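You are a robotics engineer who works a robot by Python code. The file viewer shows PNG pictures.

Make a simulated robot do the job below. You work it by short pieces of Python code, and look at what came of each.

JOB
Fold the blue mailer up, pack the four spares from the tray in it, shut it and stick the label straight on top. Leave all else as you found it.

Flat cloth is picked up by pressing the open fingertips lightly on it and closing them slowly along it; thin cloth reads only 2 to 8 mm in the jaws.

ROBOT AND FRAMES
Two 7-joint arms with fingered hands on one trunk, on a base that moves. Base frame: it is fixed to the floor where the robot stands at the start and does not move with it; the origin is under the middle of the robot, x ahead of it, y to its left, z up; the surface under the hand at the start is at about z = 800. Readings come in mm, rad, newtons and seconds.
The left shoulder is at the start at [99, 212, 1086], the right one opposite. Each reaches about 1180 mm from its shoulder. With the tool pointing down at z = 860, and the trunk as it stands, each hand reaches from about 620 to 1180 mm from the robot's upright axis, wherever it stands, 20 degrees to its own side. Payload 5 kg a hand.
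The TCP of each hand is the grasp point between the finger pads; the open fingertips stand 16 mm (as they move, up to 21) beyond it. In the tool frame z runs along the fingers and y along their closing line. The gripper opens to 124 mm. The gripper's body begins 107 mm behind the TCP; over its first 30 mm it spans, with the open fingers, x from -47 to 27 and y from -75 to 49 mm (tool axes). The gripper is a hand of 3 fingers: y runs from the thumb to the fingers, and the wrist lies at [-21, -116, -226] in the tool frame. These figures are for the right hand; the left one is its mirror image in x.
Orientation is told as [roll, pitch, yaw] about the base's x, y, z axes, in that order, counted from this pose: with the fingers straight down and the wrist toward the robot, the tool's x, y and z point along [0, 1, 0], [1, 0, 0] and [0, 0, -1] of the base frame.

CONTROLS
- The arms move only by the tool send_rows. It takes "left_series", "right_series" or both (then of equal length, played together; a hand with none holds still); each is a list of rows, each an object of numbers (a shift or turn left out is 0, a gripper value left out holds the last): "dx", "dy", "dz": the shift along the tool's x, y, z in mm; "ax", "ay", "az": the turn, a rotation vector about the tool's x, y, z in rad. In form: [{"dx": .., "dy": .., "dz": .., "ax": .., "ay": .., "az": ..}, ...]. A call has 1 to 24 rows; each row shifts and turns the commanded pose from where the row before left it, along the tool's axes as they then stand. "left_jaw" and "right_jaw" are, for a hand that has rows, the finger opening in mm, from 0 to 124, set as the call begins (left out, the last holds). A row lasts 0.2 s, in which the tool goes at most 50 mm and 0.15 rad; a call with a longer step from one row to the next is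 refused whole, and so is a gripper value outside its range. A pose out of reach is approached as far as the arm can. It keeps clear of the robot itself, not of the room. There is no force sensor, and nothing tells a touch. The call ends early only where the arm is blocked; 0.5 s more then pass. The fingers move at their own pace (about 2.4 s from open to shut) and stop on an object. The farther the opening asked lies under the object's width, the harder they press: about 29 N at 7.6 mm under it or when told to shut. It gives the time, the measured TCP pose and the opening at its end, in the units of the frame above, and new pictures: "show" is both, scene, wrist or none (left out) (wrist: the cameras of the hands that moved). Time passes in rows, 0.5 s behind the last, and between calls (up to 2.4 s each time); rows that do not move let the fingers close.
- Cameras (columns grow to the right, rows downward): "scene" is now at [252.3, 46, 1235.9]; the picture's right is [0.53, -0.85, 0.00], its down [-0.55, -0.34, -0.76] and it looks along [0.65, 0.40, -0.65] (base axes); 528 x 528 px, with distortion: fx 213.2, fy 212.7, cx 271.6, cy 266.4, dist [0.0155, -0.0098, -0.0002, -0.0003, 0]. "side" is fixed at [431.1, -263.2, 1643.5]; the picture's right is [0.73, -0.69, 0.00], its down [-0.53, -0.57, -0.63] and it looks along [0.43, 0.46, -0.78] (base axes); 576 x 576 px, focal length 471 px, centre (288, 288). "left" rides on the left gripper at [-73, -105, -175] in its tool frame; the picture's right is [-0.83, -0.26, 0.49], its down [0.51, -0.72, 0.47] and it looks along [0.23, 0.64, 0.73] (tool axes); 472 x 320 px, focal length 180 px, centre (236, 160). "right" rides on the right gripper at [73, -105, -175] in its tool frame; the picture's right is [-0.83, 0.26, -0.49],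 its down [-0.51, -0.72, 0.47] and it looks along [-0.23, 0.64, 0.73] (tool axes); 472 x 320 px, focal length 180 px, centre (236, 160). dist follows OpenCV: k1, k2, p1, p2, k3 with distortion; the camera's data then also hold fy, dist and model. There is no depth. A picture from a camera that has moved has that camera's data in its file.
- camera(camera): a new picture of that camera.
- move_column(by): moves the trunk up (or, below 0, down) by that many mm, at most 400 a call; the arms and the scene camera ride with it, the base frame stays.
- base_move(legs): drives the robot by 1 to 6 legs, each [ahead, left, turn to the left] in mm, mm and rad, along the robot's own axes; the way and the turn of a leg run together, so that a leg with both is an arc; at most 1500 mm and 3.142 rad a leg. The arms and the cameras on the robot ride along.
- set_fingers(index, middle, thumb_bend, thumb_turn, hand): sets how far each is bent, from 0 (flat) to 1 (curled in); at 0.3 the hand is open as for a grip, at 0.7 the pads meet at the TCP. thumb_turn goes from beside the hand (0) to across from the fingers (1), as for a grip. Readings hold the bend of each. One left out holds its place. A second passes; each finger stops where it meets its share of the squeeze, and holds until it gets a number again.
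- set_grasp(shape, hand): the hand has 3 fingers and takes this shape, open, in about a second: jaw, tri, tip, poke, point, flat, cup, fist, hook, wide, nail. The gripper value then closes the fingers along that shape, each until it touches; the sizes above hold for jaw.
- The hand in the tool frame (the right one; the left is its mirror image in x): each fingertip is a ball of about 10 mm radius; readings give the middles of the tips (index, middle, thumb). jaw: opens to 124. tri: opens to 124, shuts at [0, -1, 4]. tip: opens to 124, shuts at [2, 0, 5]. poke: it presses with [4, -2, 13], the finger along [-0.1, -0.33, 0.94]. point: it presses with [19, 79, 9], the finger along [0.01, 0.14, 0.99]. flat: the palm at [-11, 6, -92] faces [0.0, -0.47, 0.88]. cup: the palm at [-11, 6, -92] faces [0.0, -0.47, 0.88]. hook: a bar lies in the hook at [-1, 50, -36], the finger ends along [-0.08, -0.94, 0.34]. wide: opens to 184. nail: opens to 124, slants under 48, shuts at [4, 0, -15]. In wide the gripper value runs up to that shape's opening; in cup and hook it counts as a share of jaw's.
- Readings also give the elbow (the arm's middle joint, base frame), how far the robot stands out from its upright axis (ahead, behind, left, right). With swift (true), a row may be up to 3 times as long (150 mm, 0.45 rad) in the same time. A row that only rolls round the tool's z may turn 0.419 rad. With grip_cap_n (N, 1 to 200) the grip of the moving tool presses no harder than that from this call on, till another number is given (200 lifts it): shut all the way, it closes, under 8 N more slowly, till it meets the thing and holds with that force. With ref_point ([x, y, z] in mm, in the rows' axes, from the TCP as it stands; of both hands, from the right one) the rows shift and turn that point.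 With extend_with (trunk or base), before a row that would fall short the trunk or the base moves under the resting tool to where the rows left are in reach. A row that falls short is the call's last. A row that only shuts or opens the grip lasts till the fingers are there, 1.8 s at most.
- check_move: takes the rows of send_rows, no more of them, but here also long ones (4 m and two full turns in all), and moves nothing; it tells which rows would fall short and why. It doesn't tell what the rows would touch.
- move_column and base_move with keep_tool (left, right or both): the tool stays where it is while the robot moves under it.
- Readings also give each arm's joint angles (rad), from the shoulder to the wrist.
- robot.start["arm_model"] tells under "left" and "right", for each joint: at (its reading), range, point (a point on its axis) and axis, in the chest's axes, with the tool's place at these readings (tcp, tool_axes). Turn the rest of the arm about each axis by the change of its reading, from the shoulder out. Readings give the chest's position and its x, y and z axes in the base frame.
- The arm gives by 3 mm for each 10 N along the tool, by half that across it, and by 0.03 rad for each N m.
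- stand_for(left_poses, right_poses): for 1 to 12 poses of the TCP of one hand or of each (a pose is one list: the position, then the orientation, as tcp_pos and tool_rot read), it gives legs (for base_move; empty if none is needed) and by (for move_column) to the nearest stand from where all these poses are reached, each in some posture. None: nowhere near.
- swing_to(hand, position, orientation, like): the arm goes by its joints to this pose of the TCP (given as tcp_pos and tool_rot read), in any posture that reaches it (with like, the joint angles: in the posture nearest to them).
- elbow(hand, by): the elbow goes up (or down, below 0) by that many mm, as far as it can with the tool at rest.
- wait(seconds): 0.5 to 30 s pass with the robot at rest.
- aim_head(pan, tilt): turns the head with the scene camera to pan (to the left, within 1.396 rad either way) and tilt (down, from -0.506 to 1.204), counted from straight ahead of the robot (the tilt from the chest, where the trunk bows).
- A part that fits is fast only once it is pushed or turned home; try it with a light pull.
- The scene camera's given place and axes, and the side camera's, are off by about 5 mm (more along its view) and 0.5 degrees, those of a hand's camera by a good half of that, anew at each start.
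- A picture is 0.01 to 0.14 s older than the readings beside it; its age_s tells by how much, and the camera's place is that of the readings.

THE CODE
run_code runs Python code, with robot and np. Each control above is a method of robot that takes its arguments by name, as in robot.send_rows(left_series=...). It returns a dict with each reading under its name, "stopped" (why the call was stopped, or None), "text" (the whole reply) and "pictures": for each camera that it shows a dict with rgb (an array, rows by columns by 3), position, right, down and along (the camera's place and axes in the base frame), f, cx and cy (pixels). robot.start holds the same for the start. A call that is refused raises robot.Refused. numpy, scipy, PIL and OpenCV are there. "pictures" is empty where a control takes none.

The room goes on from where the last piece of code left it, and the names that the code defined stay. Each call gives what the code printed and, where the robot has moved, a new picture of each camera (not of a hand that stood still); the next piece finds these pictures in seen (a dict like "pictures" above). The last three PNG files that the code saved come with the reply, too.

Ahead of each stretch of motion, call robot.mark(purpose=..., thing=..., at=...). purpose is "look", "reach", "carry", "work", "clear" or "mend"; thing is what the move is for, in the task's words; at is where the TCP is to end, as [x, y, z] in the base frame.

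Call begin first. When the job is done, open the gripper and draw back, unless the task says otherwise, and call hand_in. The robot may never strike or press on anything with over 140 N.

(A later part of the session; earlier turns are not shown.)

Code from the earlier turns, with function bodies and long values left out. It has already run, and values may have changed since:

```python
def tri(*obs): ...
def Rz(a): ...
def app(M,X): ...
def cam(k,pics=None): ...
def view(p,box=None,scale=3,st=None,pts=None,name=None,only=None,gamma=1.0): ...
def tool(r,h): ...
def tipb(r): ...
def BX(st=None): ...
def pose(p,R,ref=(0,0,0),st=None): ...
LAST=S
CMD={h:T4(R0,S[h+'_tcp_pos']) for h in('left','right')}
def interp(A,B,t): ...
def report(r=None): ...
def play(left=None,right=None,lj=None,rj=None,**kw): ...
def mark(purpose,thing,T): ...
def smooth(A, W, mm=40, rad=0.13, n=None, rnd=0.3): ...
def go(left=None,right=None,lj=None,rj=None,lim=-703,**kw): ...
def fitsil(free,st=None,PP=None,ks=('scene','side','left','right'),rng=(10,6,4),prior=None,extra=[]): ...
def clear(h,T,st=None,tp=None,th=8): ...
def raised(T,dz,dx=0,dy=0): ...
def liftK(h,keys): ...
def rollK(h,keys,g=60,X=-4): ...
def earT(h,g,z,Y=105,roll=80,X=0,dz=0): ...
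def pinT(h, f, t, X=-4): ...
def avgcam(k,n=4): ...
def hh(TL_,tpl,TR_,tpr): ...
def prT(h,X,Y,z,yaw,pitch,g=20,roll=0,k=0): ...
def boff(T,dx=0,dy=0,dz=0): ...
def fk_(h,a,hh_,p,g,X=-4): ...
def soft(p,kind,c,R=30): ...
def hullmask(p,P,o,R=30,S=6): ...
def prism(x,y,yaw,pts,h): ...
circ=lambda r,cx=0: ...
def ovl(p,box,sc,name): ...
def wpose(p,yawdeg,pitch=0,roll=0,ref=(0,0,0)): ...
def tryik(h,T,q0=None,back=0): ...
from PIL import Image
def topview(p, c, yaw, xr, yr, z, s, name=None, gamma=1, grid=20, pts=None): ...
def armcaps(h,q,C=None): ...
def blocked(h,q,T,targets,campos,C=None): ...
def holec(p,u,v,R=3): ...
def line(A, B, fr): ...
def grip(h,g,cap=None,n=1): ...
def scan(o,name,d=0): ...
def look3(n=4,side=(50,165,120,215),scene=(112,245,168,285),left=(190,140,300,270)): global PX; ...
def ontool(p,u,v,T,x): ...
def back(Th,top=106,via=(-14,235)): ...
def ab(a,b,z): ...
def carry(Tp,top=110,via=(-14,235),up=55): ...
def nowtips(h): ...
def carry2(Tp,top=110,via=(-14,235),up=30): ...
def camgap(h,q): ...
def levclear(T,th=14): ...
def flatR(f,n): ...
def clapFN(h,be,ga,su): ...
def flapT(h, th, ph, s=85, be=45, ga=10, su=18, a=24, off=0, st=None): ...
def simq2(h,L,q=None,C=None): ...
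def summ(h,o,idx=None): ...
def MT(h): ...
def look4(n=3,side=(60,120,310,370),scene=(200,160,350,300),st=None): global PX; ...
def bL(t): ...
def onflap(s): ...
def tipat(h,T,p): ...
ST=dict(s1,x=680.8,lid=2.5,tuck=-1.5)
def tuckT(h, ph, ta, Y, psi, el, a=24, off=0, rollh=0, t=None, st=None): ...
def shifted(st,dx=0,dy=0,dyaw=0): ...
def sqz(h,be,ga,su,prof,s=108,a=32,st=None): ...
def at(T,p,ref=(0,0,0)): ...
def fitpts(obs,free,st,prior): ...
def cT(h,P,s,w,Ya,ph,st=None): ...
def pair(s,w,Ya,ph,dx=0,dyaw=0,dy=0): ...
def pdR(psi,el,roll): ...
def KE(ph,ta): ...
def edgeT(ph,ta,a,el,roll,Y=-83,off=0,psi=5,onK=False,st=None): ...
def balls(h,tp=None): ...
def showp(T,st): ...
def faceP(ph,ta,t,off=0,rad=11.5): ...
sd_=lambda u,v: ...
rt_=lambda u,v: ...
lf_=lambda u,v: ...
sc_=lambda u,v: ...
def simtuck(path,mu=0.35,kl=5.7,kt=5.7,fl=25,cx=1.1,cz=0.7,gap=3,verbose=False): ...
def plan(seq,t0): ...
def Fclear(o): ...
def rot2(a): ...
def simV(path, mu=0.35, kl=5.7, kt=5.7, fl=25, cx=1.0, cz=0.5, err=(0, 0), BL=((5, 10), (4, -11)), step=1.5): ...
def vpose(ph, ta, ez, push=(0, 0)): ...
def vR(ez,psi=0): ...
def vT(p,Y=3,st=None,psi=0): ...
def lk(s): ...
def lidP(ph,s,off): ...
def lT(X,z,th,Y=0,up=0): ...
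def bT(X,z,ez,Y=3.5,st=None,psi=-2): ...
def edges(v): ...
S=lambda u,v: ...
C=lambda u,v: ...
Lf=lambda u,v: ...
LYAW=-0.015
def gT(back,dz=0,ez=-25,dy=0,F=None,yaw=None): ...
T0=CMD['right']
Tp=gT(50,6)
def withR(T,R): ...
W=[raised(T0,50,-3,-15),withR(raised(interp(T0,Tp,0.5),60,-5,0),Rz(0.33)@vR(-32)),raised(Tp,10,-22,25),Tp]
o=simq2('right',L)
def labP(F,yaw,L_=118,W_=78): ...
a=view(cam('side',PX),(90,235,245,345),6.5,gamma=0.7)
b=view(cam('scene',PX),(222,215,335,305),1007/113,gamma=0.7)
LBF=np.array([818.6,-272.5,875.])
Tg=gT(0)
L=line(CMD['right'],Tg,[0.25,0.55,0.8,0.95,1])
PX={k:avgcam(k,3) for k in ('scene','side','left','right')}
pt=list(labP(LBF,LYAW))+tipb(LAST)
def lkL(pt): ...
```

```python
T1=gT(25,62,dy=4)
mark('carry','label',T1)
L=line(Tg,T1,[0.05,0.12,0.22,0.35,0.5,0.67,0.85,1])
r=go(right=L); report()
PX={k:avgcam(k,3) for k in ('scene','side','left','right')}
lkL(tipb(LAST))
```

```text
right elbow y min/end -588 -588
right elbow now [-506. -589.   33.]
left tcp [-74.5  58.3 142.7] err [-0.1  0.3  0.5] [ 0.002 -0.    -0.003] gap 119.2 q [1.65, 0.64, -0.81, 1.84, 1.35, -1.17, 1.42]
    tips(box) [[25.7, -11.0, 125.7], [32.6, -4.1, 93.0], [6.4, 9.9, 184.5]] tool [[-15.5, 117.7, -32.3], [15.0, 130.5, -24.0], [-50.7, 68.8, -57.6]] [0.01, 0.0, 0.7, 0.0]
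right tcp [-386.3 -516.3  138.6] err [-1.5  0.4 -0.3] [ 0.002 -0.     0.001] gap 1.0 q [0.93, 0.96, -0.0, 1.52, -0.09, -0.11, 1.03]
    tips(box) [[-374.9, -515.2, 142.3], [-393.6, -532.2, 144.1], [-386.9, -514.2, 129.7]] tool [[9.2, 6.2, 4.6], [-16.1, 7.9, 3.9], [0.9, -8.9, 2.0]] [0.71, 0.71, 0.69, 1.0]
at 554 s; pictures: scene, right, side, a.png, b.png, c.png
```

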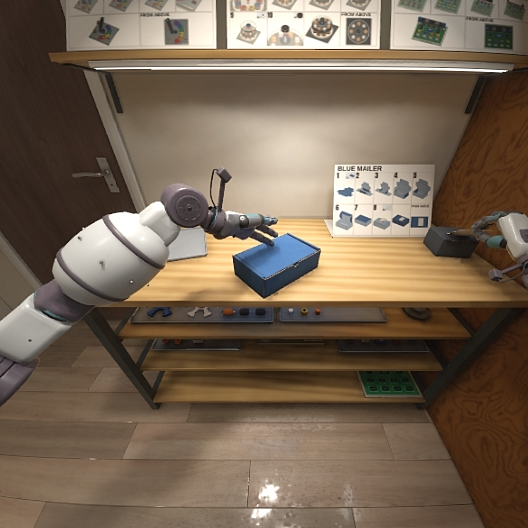

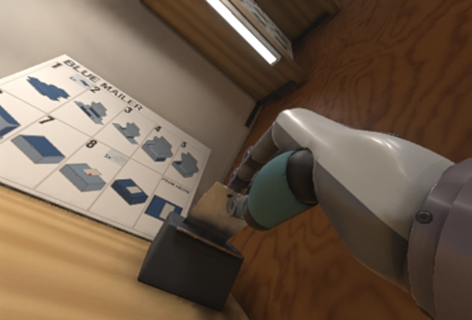

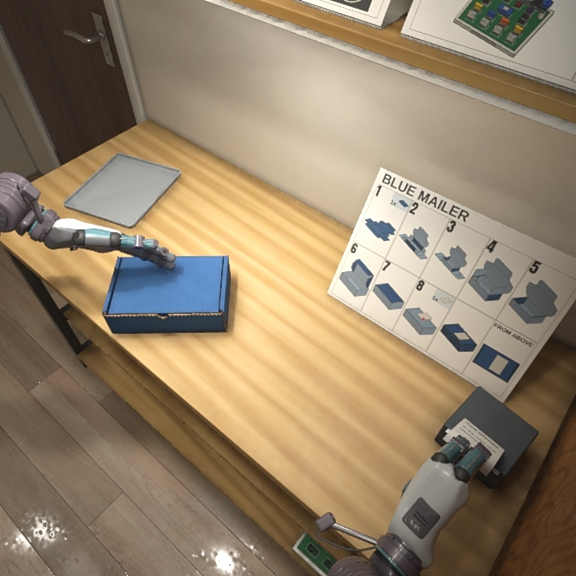

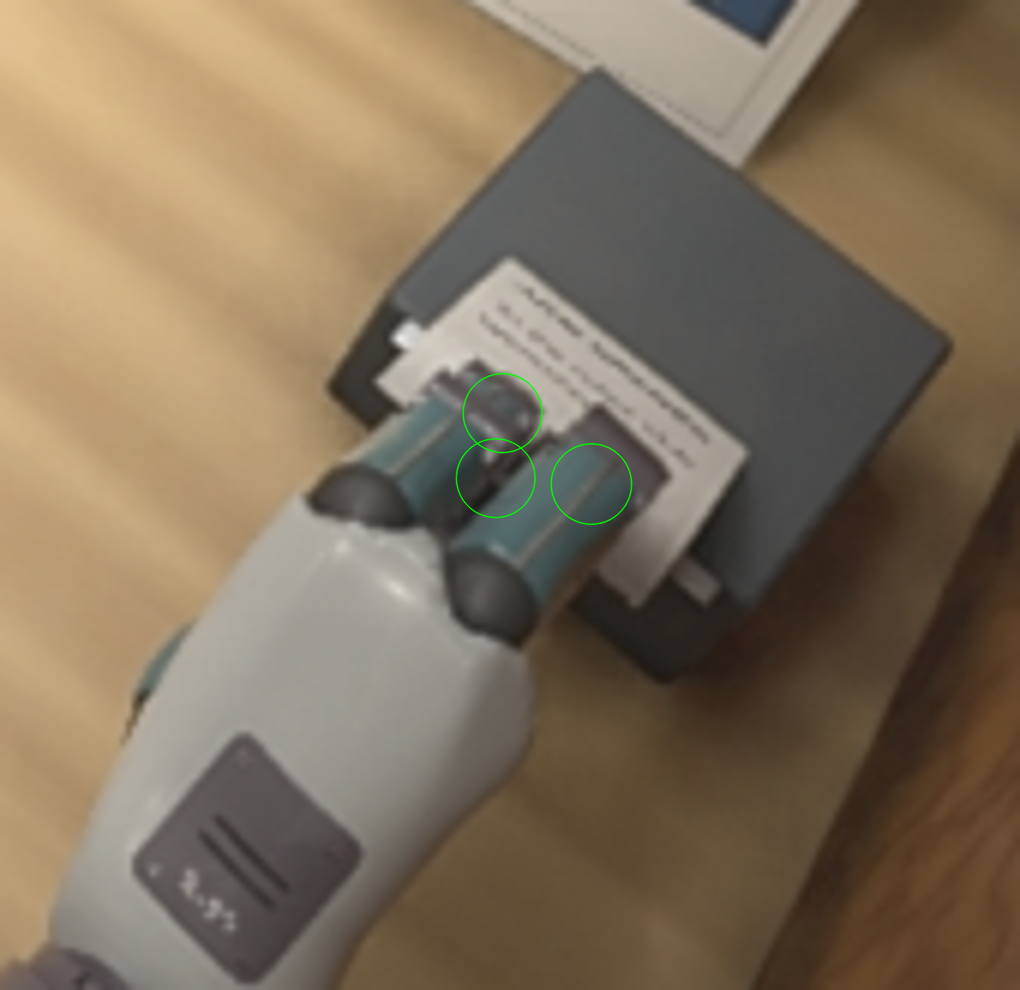

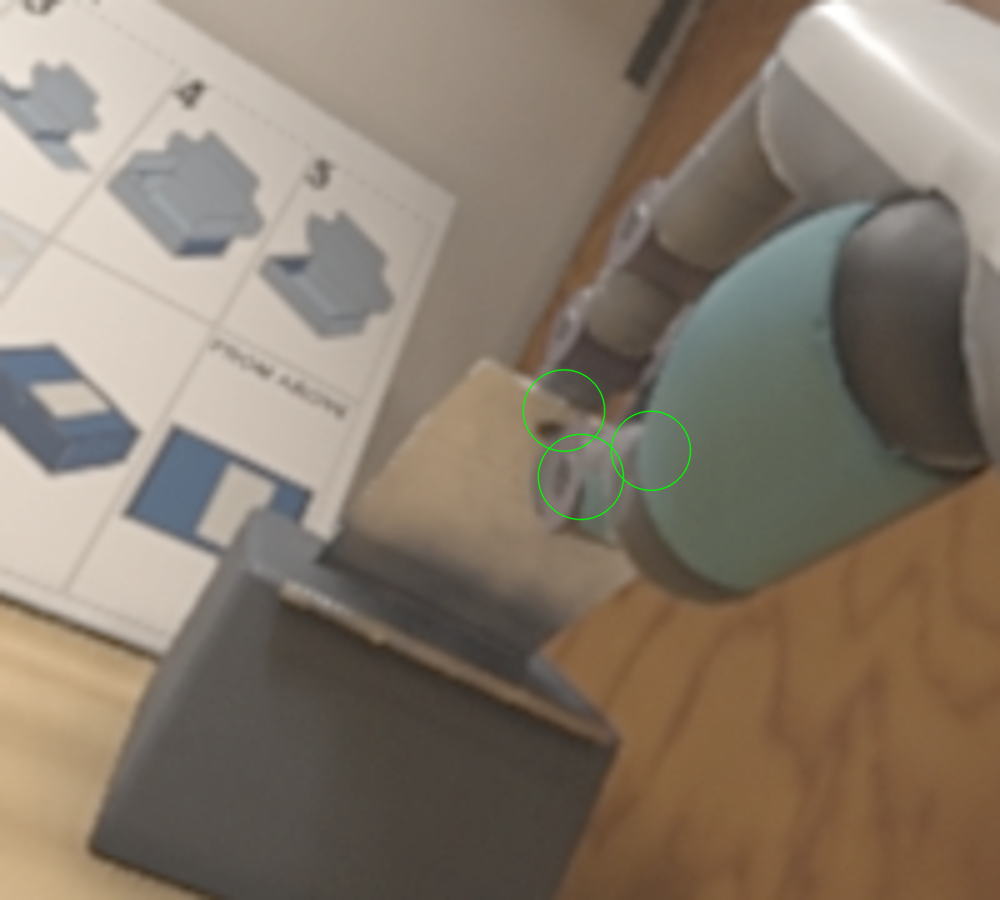

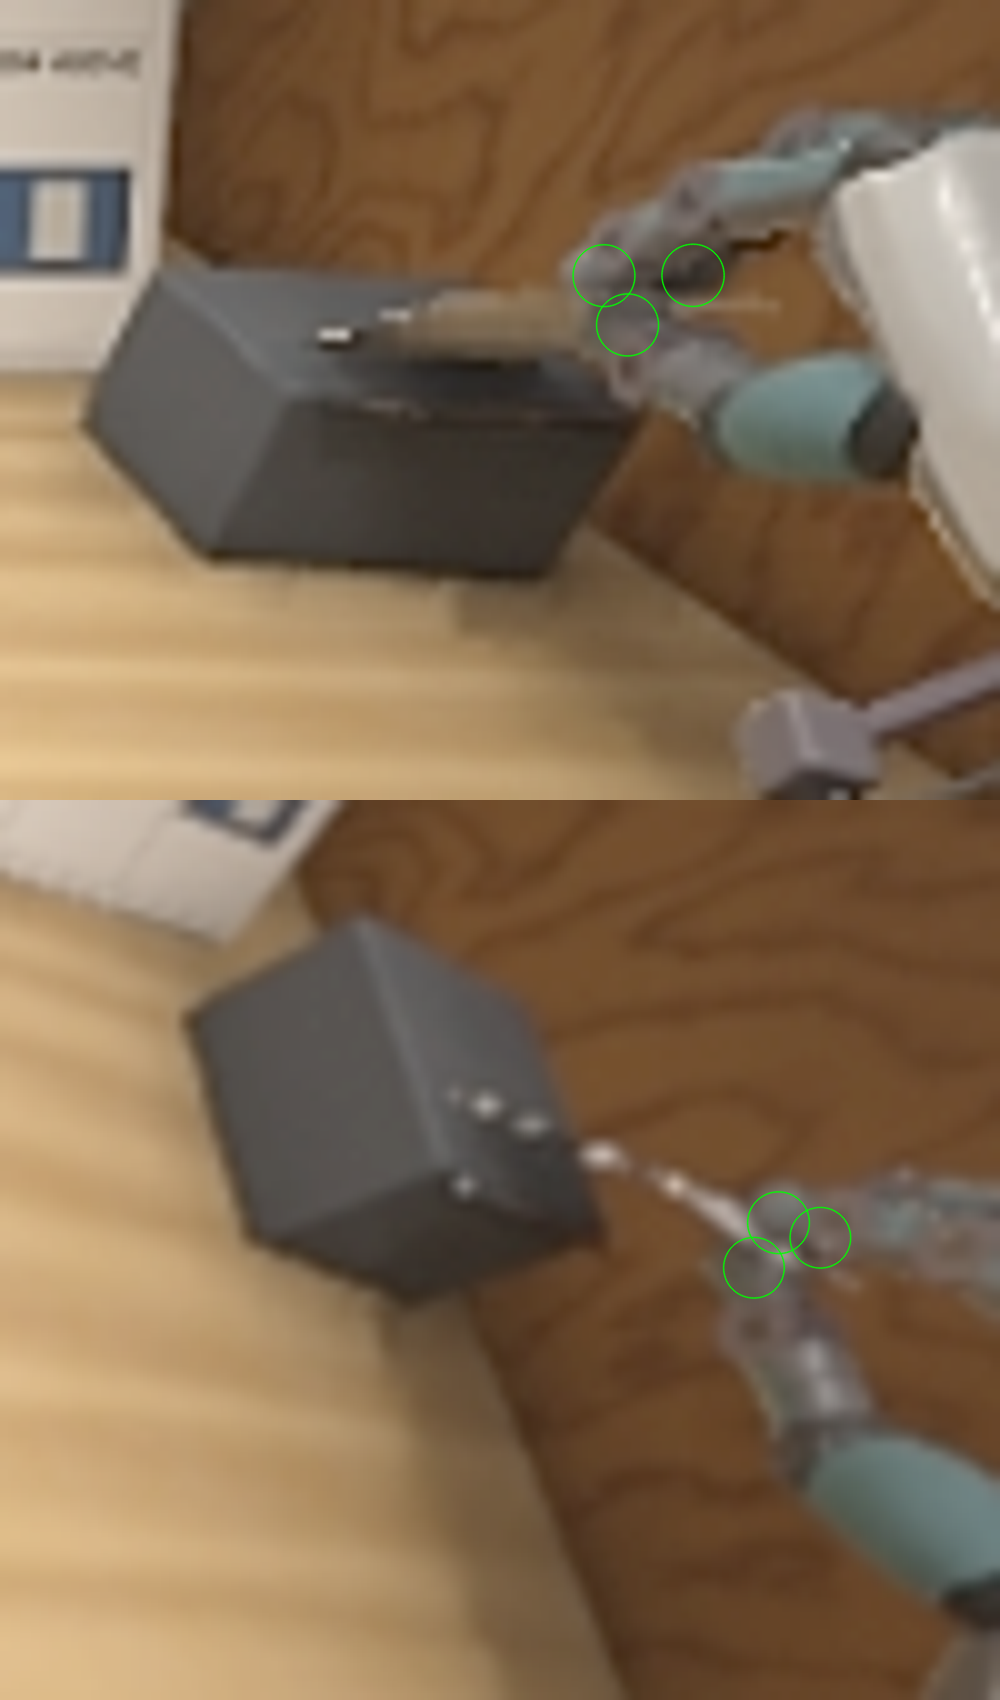

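```python
S=lambda u,v:(cam('side',PX),u/6+380,v/6+375); C=lambda u,v:(cam('scene',PX),u/10+415,v/10+200); Lf=lambda u,v:(cam('left',PX),u/10+320,(v-800)/10+105); Rt=lambda u,v:(cam('right',PX),u/5+120,v/5+110)
Ti=np.linalg.inv(tool(LAST,'right')); LT={}
for n,ob in dict(farL=[S(510,256),C(315,336),Lf(455,1095),Rt(318,560)],farR=[S(750,452),Rt(528,662)],nearL=[S(374,383),Rt(484,357)],nearR=[S(636,608),C(782,303),Lf(860,1288)]).items():
    X,e=tri(*ob); LT[n]=app(Ti,X); print(n,np.round(X,1),np.round(LT[n],1),[x.tolist() for x in e])
print(np.linalg.norm(LT['farL']-LT['nearL']),np.linalg.norm(LT['farR']-LT['nearR']),np.linalg.norm(LT['farL']-LT['farR']))
# thumb shape
for n,ob in dict(IP=[C(630,385),Lf(748,1330)],MP=[C(715,420),Lf(795,1455)]).items():
    X,e=tri(*ob); print(n,np.round(app(Ti,X),1),[x.tolist() for x in e])
```

```text
farL [ 885.  -233.3  878.5] [ 33.4 -19.7  99.9] [[0.8, 0.4], [-0.9, 0.6], [0.3, 0.1], [0.6, -1.3]]
farR [ 885.8 -308.9  875.6] [-42.2 -21.3 102.8] [[-0.1, -0.2], [0.1, 0.1]]
nearL [ 792.2 -229.3  942. ] [ 36.1  -1.5 -11. ] [[-0.2, -0.2], [0.2, 0.2]]
nearR [ 795.2 -304.   941.4] [-38.5  -0.2  -7.1] [[-0.0, -2.6], [1.1, 0.3], [-0.4, 0.3]]
112.44929028093672 112.01835843783252 75.68158209127309
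IP [  8.2 -25.6 -15.2] [[0.4, -0.7], [-0.8, 0.4]]
MP [ 16.3 -38.8 -58. ] [[-0.5, 0.7], [0.8, -0.4]]
at 554 s; pictures: none, as the robot has not moved
```

```python
s3=fitsil(['x','y','yaw'],dict(ST,lid=90,tuck=90,F=86),ks=('scene','side','left'),rng=(4,3)); ST.update(s3); Bi=np.linalg.inv(BX())
FARt=np.array([-4.4,-20.5,101.4]); ZL=77.5
def labT(X,Y,h,E,psi=0,far=None): return pose((X,Y,ZL+h),vR(-E,psi),FARt if far is None else far)
Th=labT(52,-20,22,12); T0=CMD['right']
W=[raised(T0,32,-40,25),withR(raised(interp(T0,Th,0.5),42,-35,0),Rz(0.4)@vR(-15)),raised(Th,16,-14,-38),Th]
L=smooth(T0,W,mm=38,rad=0.1); L=[interp(T0,L[0],0.45)]+L[:-1]+[interp(L[-2],L[-1],0.7),L[-1]]
o=simq2('right',L); print(len(L),summ('right',o)); print([clear('right',T,ST,tp=0,th=20) for T in L if clear('right',T,ST,tp=0,th=20)])
print('far edge',np.round([app(Bi@T,FARt) for T in L[::2]]).astype(int).tolist())
TLw=lT(82,112,25,-15,6); LL=smooth(CMD['left'],[lT(45,108,22,-6,6),TLw],mm=12); print(summ('left',simq2('left',LL)),hh(TLw,'flat',Th,0))
print('elbow',np.round(o[-1][3]))
mark('carry','label',labT(57,-20,0,12))
r=go(left=LL,right=L); report()
PX={k:avgcam(k,4) for k in ('scene','side','left','right')}
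def lkB(pt=None,g=0.8):
    view(cam('side',PX),(90,225,245,350),7,name='a.png',gamma=g,pts=pt); view(cam('scene',PX),(222,200,335,300),9,name='b.png',gamma=g,pts=pt)
    a=view(cam('left',PX),(150,90,350,270),5,gamma=g,pts=pt); b=view(cam('right',PX),(120,120,320,290),5,gamma=0.6,pts=pt); Image.fromarray(np.vstack([a,b])).save('c.png')
lkB(list(app(tool(LAST,'right'),list(LT.values()))))
```

```text
x=687.2(0) y=369.5(0) yaw=0.815(0.005) | n 335 med 0.63
20 e0.000 m0.60 elbY-605 elbZ-70..47 cam110 [1.1, 0.58, -0.49, 1.87, -0.17, 0.08, 0.96]
['F:thD+17 lid:thD+16 tuck:thD+16']
far edge [[-340, -577, 87], [-345, -536, 110], [-294, -471, 119], [-242, -407, 125], [-190, -342, 131], [-138, -278, 132], [-85, -214, 128], [-34, -150, 123], [16, -85, 117], [48, -30, 103]]
e0.000 m0.68 elbY488 elbZ98..110 cam110 [1.7, 0.63, -0.81, 1.74, 1.34, -1.18, 1.33] Lth-RidxD +87
elbow [-411. -442.  -70.]
right elbow y min/end -605 -442
right elbow now [-411. -442.  -70.]
left tcp [-29.4  45.4 152.8] err [ 0.7 -0.3 -0.7] [-0.     0.001  0.003] gap 119.2 q [1.7, 0.63, -0.82, 1.75, 1.34, -1.18, 1.33]
    tips(box) [[73.4, -21.5, 143.0], [82.3, -14.5, 110.8], [49.6, -0.8, 200.2]] tool [[-15.5, 117.7, -32.3], [15.0, 130.5, -24.0], [-50.7, 68.8, -57.6]] [0.01, 0.0, 0.7, 0.0]
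right tcp [-41.6 -16.4 142. ] err [ 1.3 -0.8  1.4] [-0.006 -0.001 -0.008] gap 0.1 q [1.1, 0.57, -0.49, 1.88, -0.18, 0.07, 0.97]
    tips(box) [[-35.7, -7.2, 147.1], [-36.4, -32.7, 148.1], [-40.1, -16.4, 132.6]] tool [[9.2, 6.2, 4.6], [-16.3, 7.0, 4.0], [0.1, -8.9, 3.4]] [0.71, 0.71, 0.69, 1.0]
at 558 s; pictures: scene, right, left, side, a.png, b.png, c.png
```

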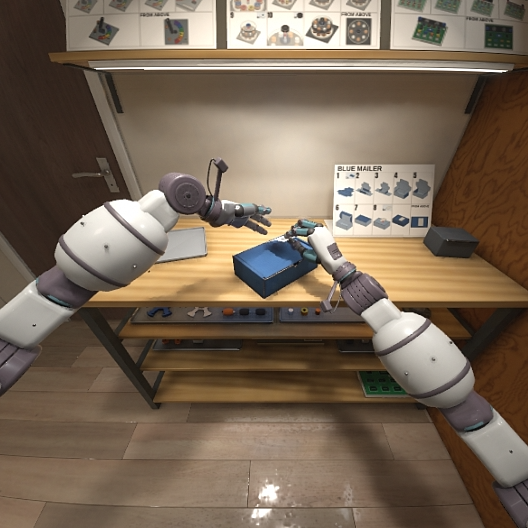

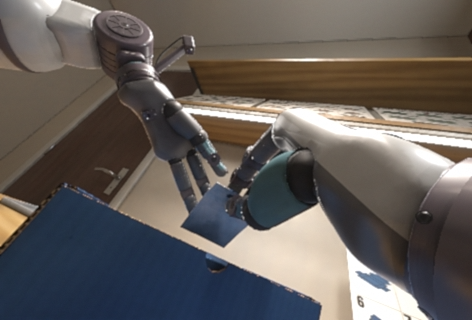

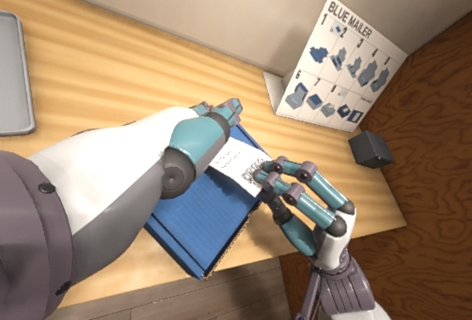

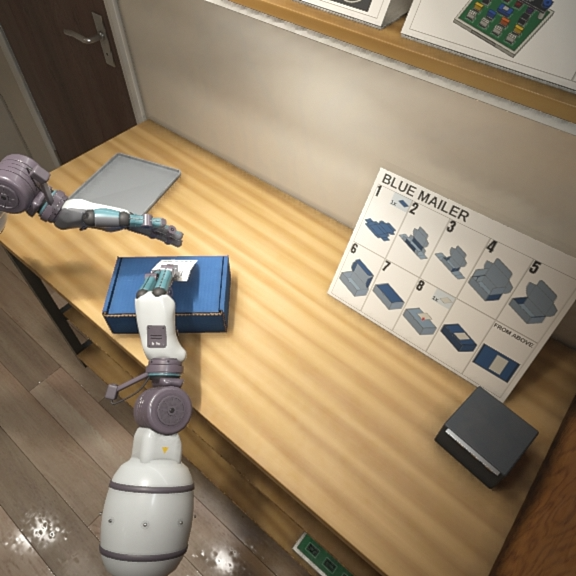

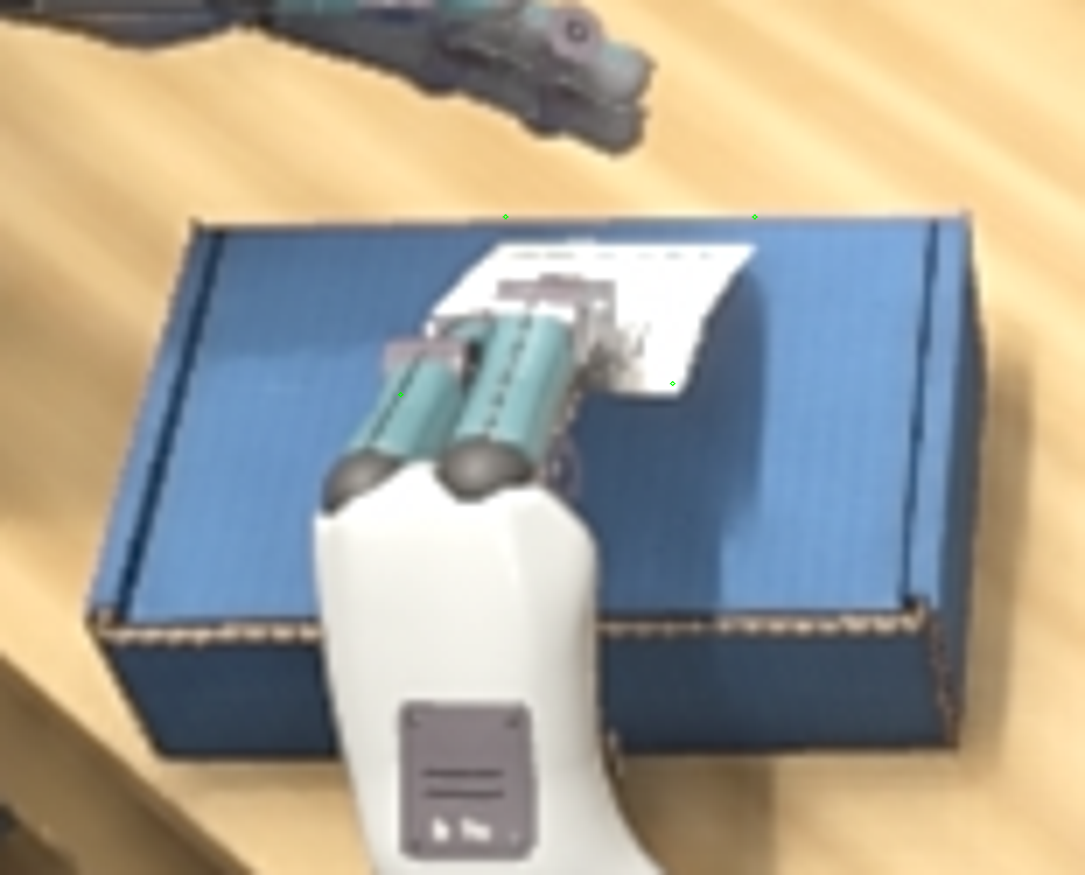

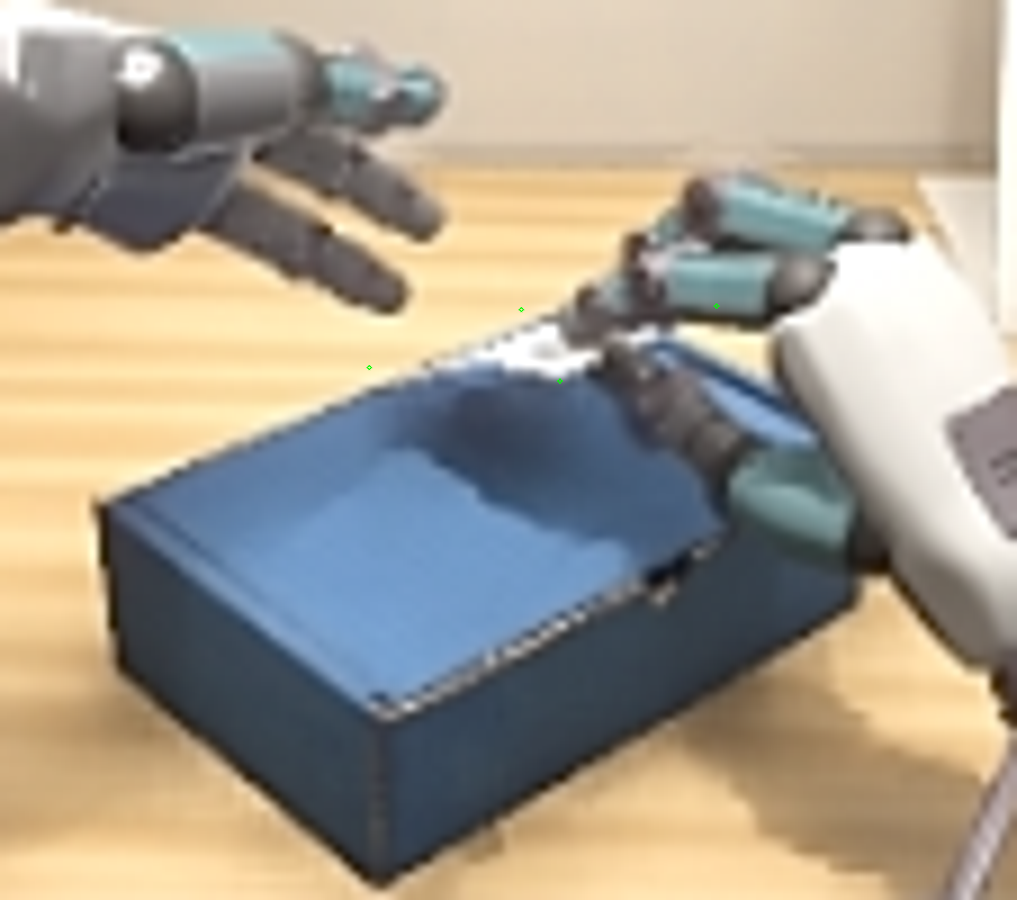

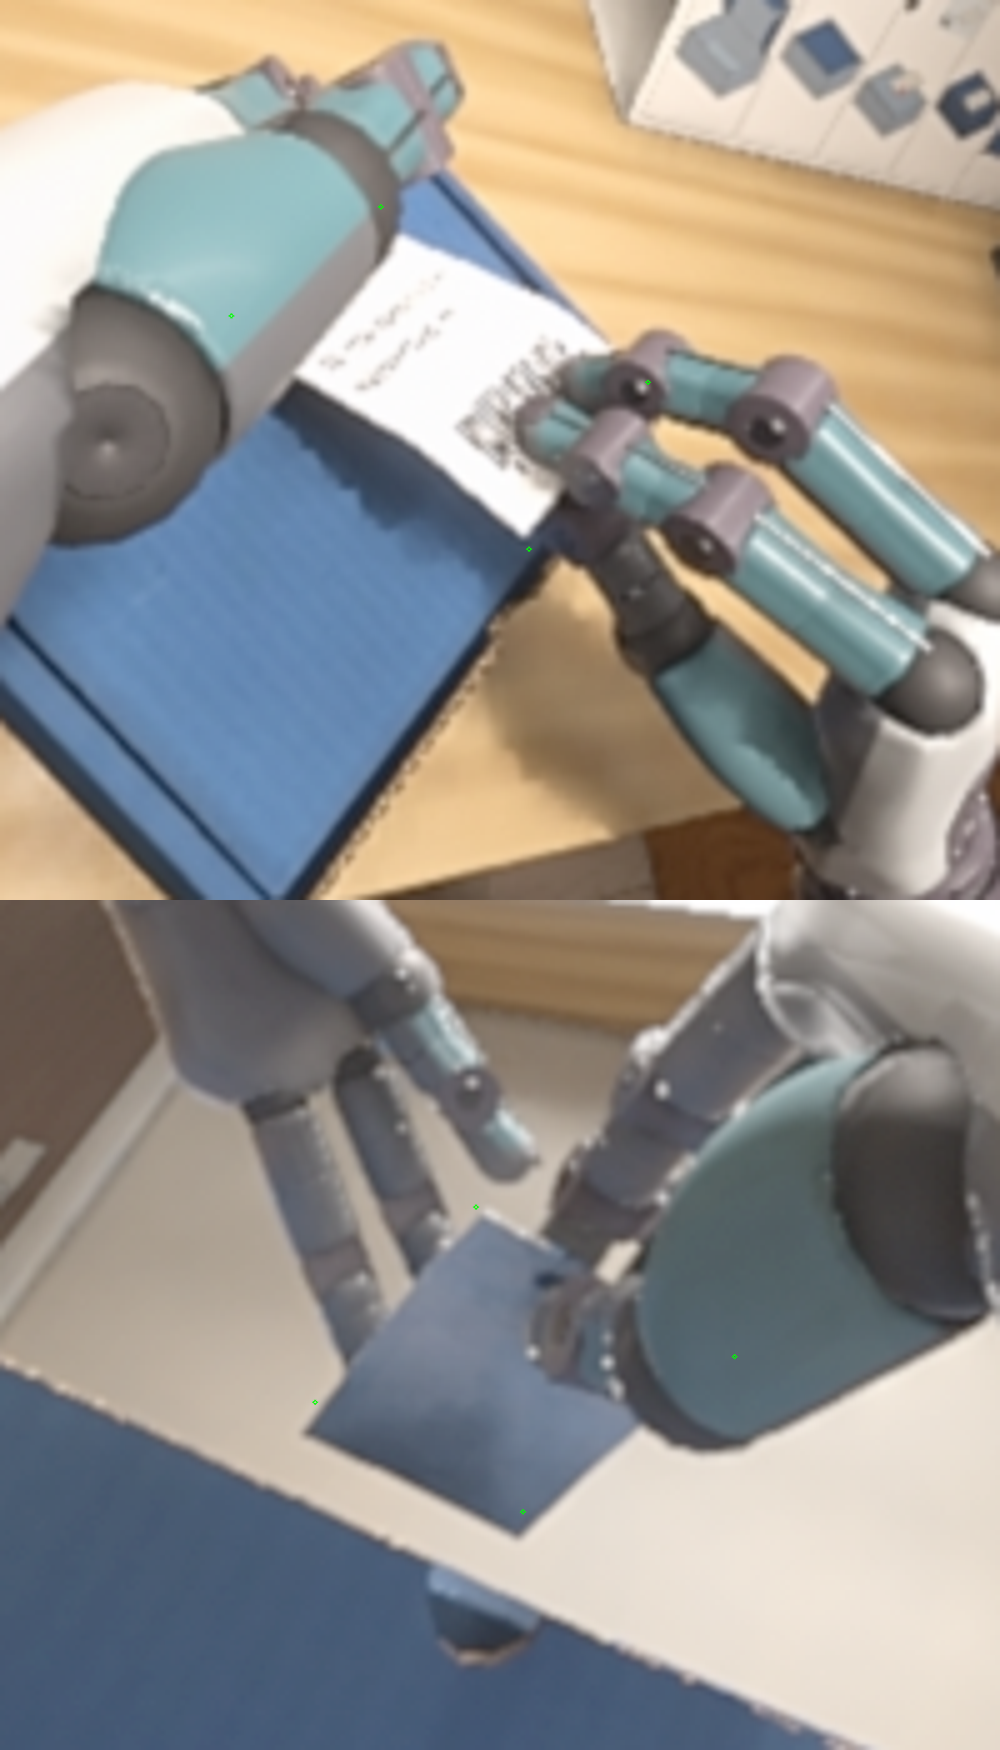

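```python
PX={k:avgcam(k,10) for k in ('scene','side','left','right')}
S=lambda u,v:(cam('side',PX),u/7+90,v/7+225); C=lambda u,v:(cam('scene',PX),u/9+222,v/9+200); Lf=lambda u,v:(cam('left',PX),u/5+150,v/5+90); Rt=lambda u,v:(cam('right',PX),u/5+120,(v-900)/5+120)
Ti=np.linalg.inv(tool(LAST,'right')); LT={}
for n,ob in dict(farL=[S(498,243),Rt(303,1434)],farR=[S(757,244),Rt(518,1538)],nearL=[Lf(522,540),Rt(484,1210)],nearR=[S(681,396),C(718,312)],kinkR=[S(707,315),Lf(549,300)]).items():
    X,e=tri(*ob); LT[n]=app(Ti,X); print(n,np.round(app(Bi,X),1),np.round(LT[n],1),[x.tolist() for x in e])
a=topview(cam('side',PX),(ST['x'],ST['y']),ST['yaw'],(-95,95),(-135,135),879,4,gamma=0.8,grid=20); b=topview(cam('left',PX),(ST['x'],ST['y']),ST['yaw'],(-95,95),(-135,135),879,4,gamma=0.8,grid=20); Image.fromarray(np.vstack([a,b])).save('a.png')
topview(cam('scene',PX),(ST['x'],ST['y']),ST['yaw'],(-95,95),(-135,135),879,4,'b.png',gamma=0.8,grid=20);
```

```text
farL [48.3 17.2 93.2] [ 34.6 -29.   97.7] [[1.0, 0.3], [-0.9, -1.1]]
farR [ 50.  -59.8  92.2] [-42.4 -29.8 100.3] [[-0.0, -0.0], [0.0, 0.0]]
nearL [-50.2  18.3 142.8] [34.6 -0.8 -8.9] [[0.9, -0.3], [-1.1, 0.2]]
nearR [-49.3 -56.6 139.8] [-40.3  -3.9  -6.7] [[-0.1, -0.5], [0.2, 0.2]]
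kinkR [-10.7 -58.6 130.4] [-41.9  -5.1  33. ] [[0.4, -0.6], [-0.0, 0.9]]
at 558 s; pictures: a.png, b.png
```

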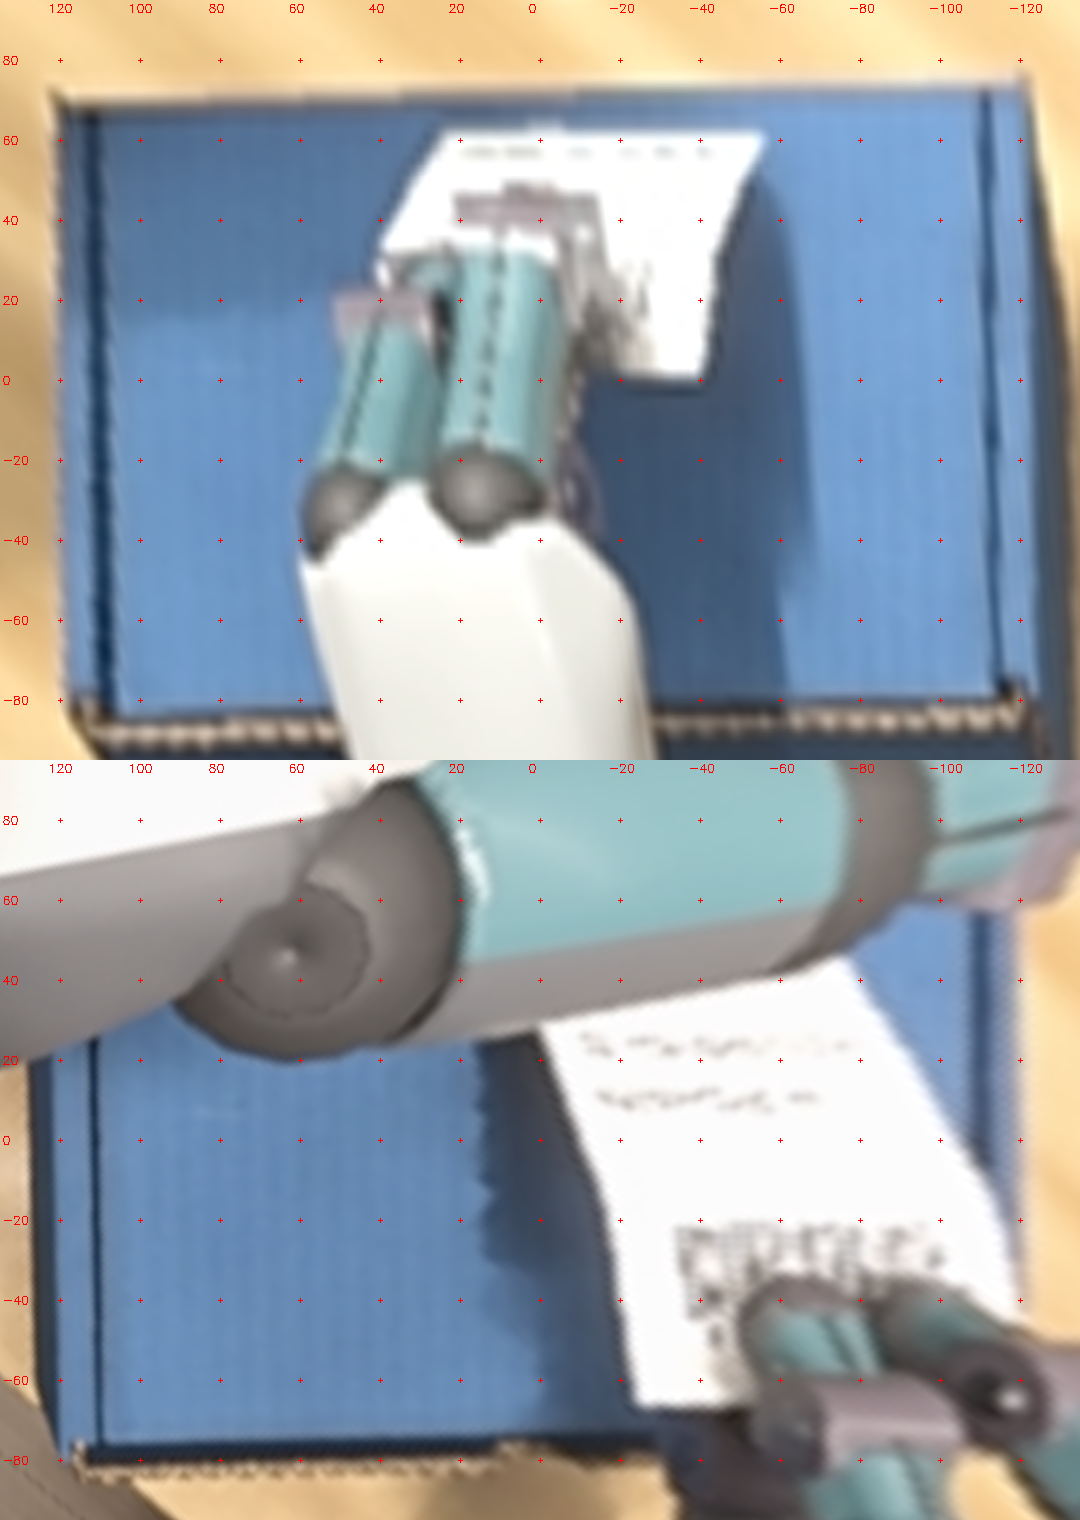

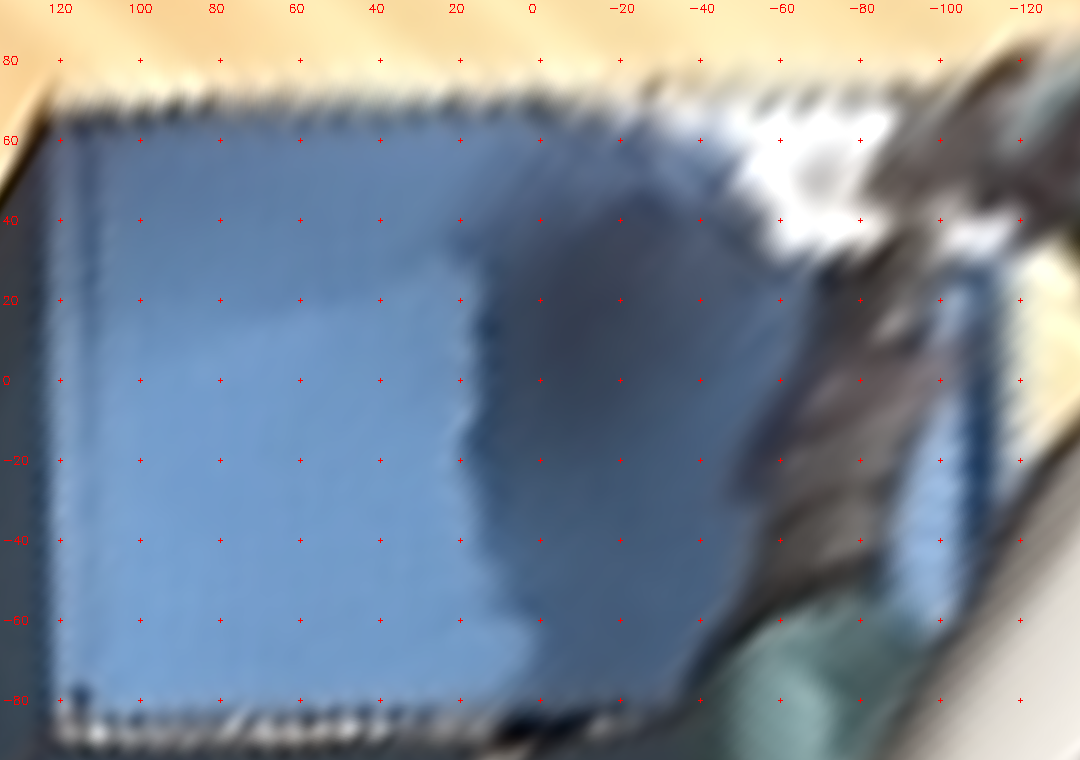

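```python
FARt=np.array([-3.9,-29.4,99.]); f0=app(Bi@CMD['right'],FARt); print(np.round(f0,1))
T2=pose(f0+(5,1.3,-14),vR(-12,1.3),FARt)
mark('carry','label',raised(T2,-6))
r=go(right=line(CMD['right'],T2,[0.35,0.7,0.92,1])); report()
PX={k:avgcam(k,8) for k in ('scene','side','left','right')}
a=topview(cam('side',PX),(ST['x'],ST['y']),ST['yaw'],(-95,95),(-135,135),875,4,gamma=1.2,grid=20); b=topview(cam('left',PX),(ST['x'],ST['y']),ST['yaw'],(-95,95),(-135,135),875,4,gamma=1.2,grid=20); Image.fromarray(np.vstack([a,b])).save('a.png')
view(cam('scene',PX),(240,205,330,285),11,name='b.png',gamma=0.9); view(cam('right',PX),(150,160,290,270),7,name='c.png',gamma=0.6,pts=list(app(tool(LAST,'right'),[LT['farL'],LT['farR']])));
```

```text
[ 47.8 -19.5  91.3]
right elbow y min/end -440 -438
right elbow now [-410. -439.  -72.]
left tcp [-29.3  45.6 152.8] err [ 0.7 -0.  -0.7] [ 0.    -0.001  0.002] gap 119.2 q [1.7, 0.63, -0.82, 1.75, 1.34, -1.18, 1.33]
    tips(box) [[73.5, -21.3, 143.1], [82.4, -14.3, 111.0], [49.5, -0.7, 200.3]] tool [[-15.5, 117.7, -32.3], [15.0, 130.5, -24.0], [-50.7, 68.8, -57.6]] [0.01, 0.0, 0.7, 0.0]
right tcp [-37.1 -17.5 127.8] err [ 0.9 -1.2  1.2] [-0.002 -0.004 -0.003] gap 0.0 q [1.09, 0.56, -0.49, 1.84, -0.18, 0.13, 0.97]
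    tips(box) [[-31.5, -8.2, 132.9], [-31.4, -33.7, 133.9], [-35.6, -17.4, 118.4]] tool [[9.2, 6.2, 4.6], [-16.3, 7.0, 4.0], [0.1, -8.9, 3.4]] [0.71, 0.71, 0.69, 1.0]
at 559 s; pictures: scene, right, side, a.png, b.png, c.png
```

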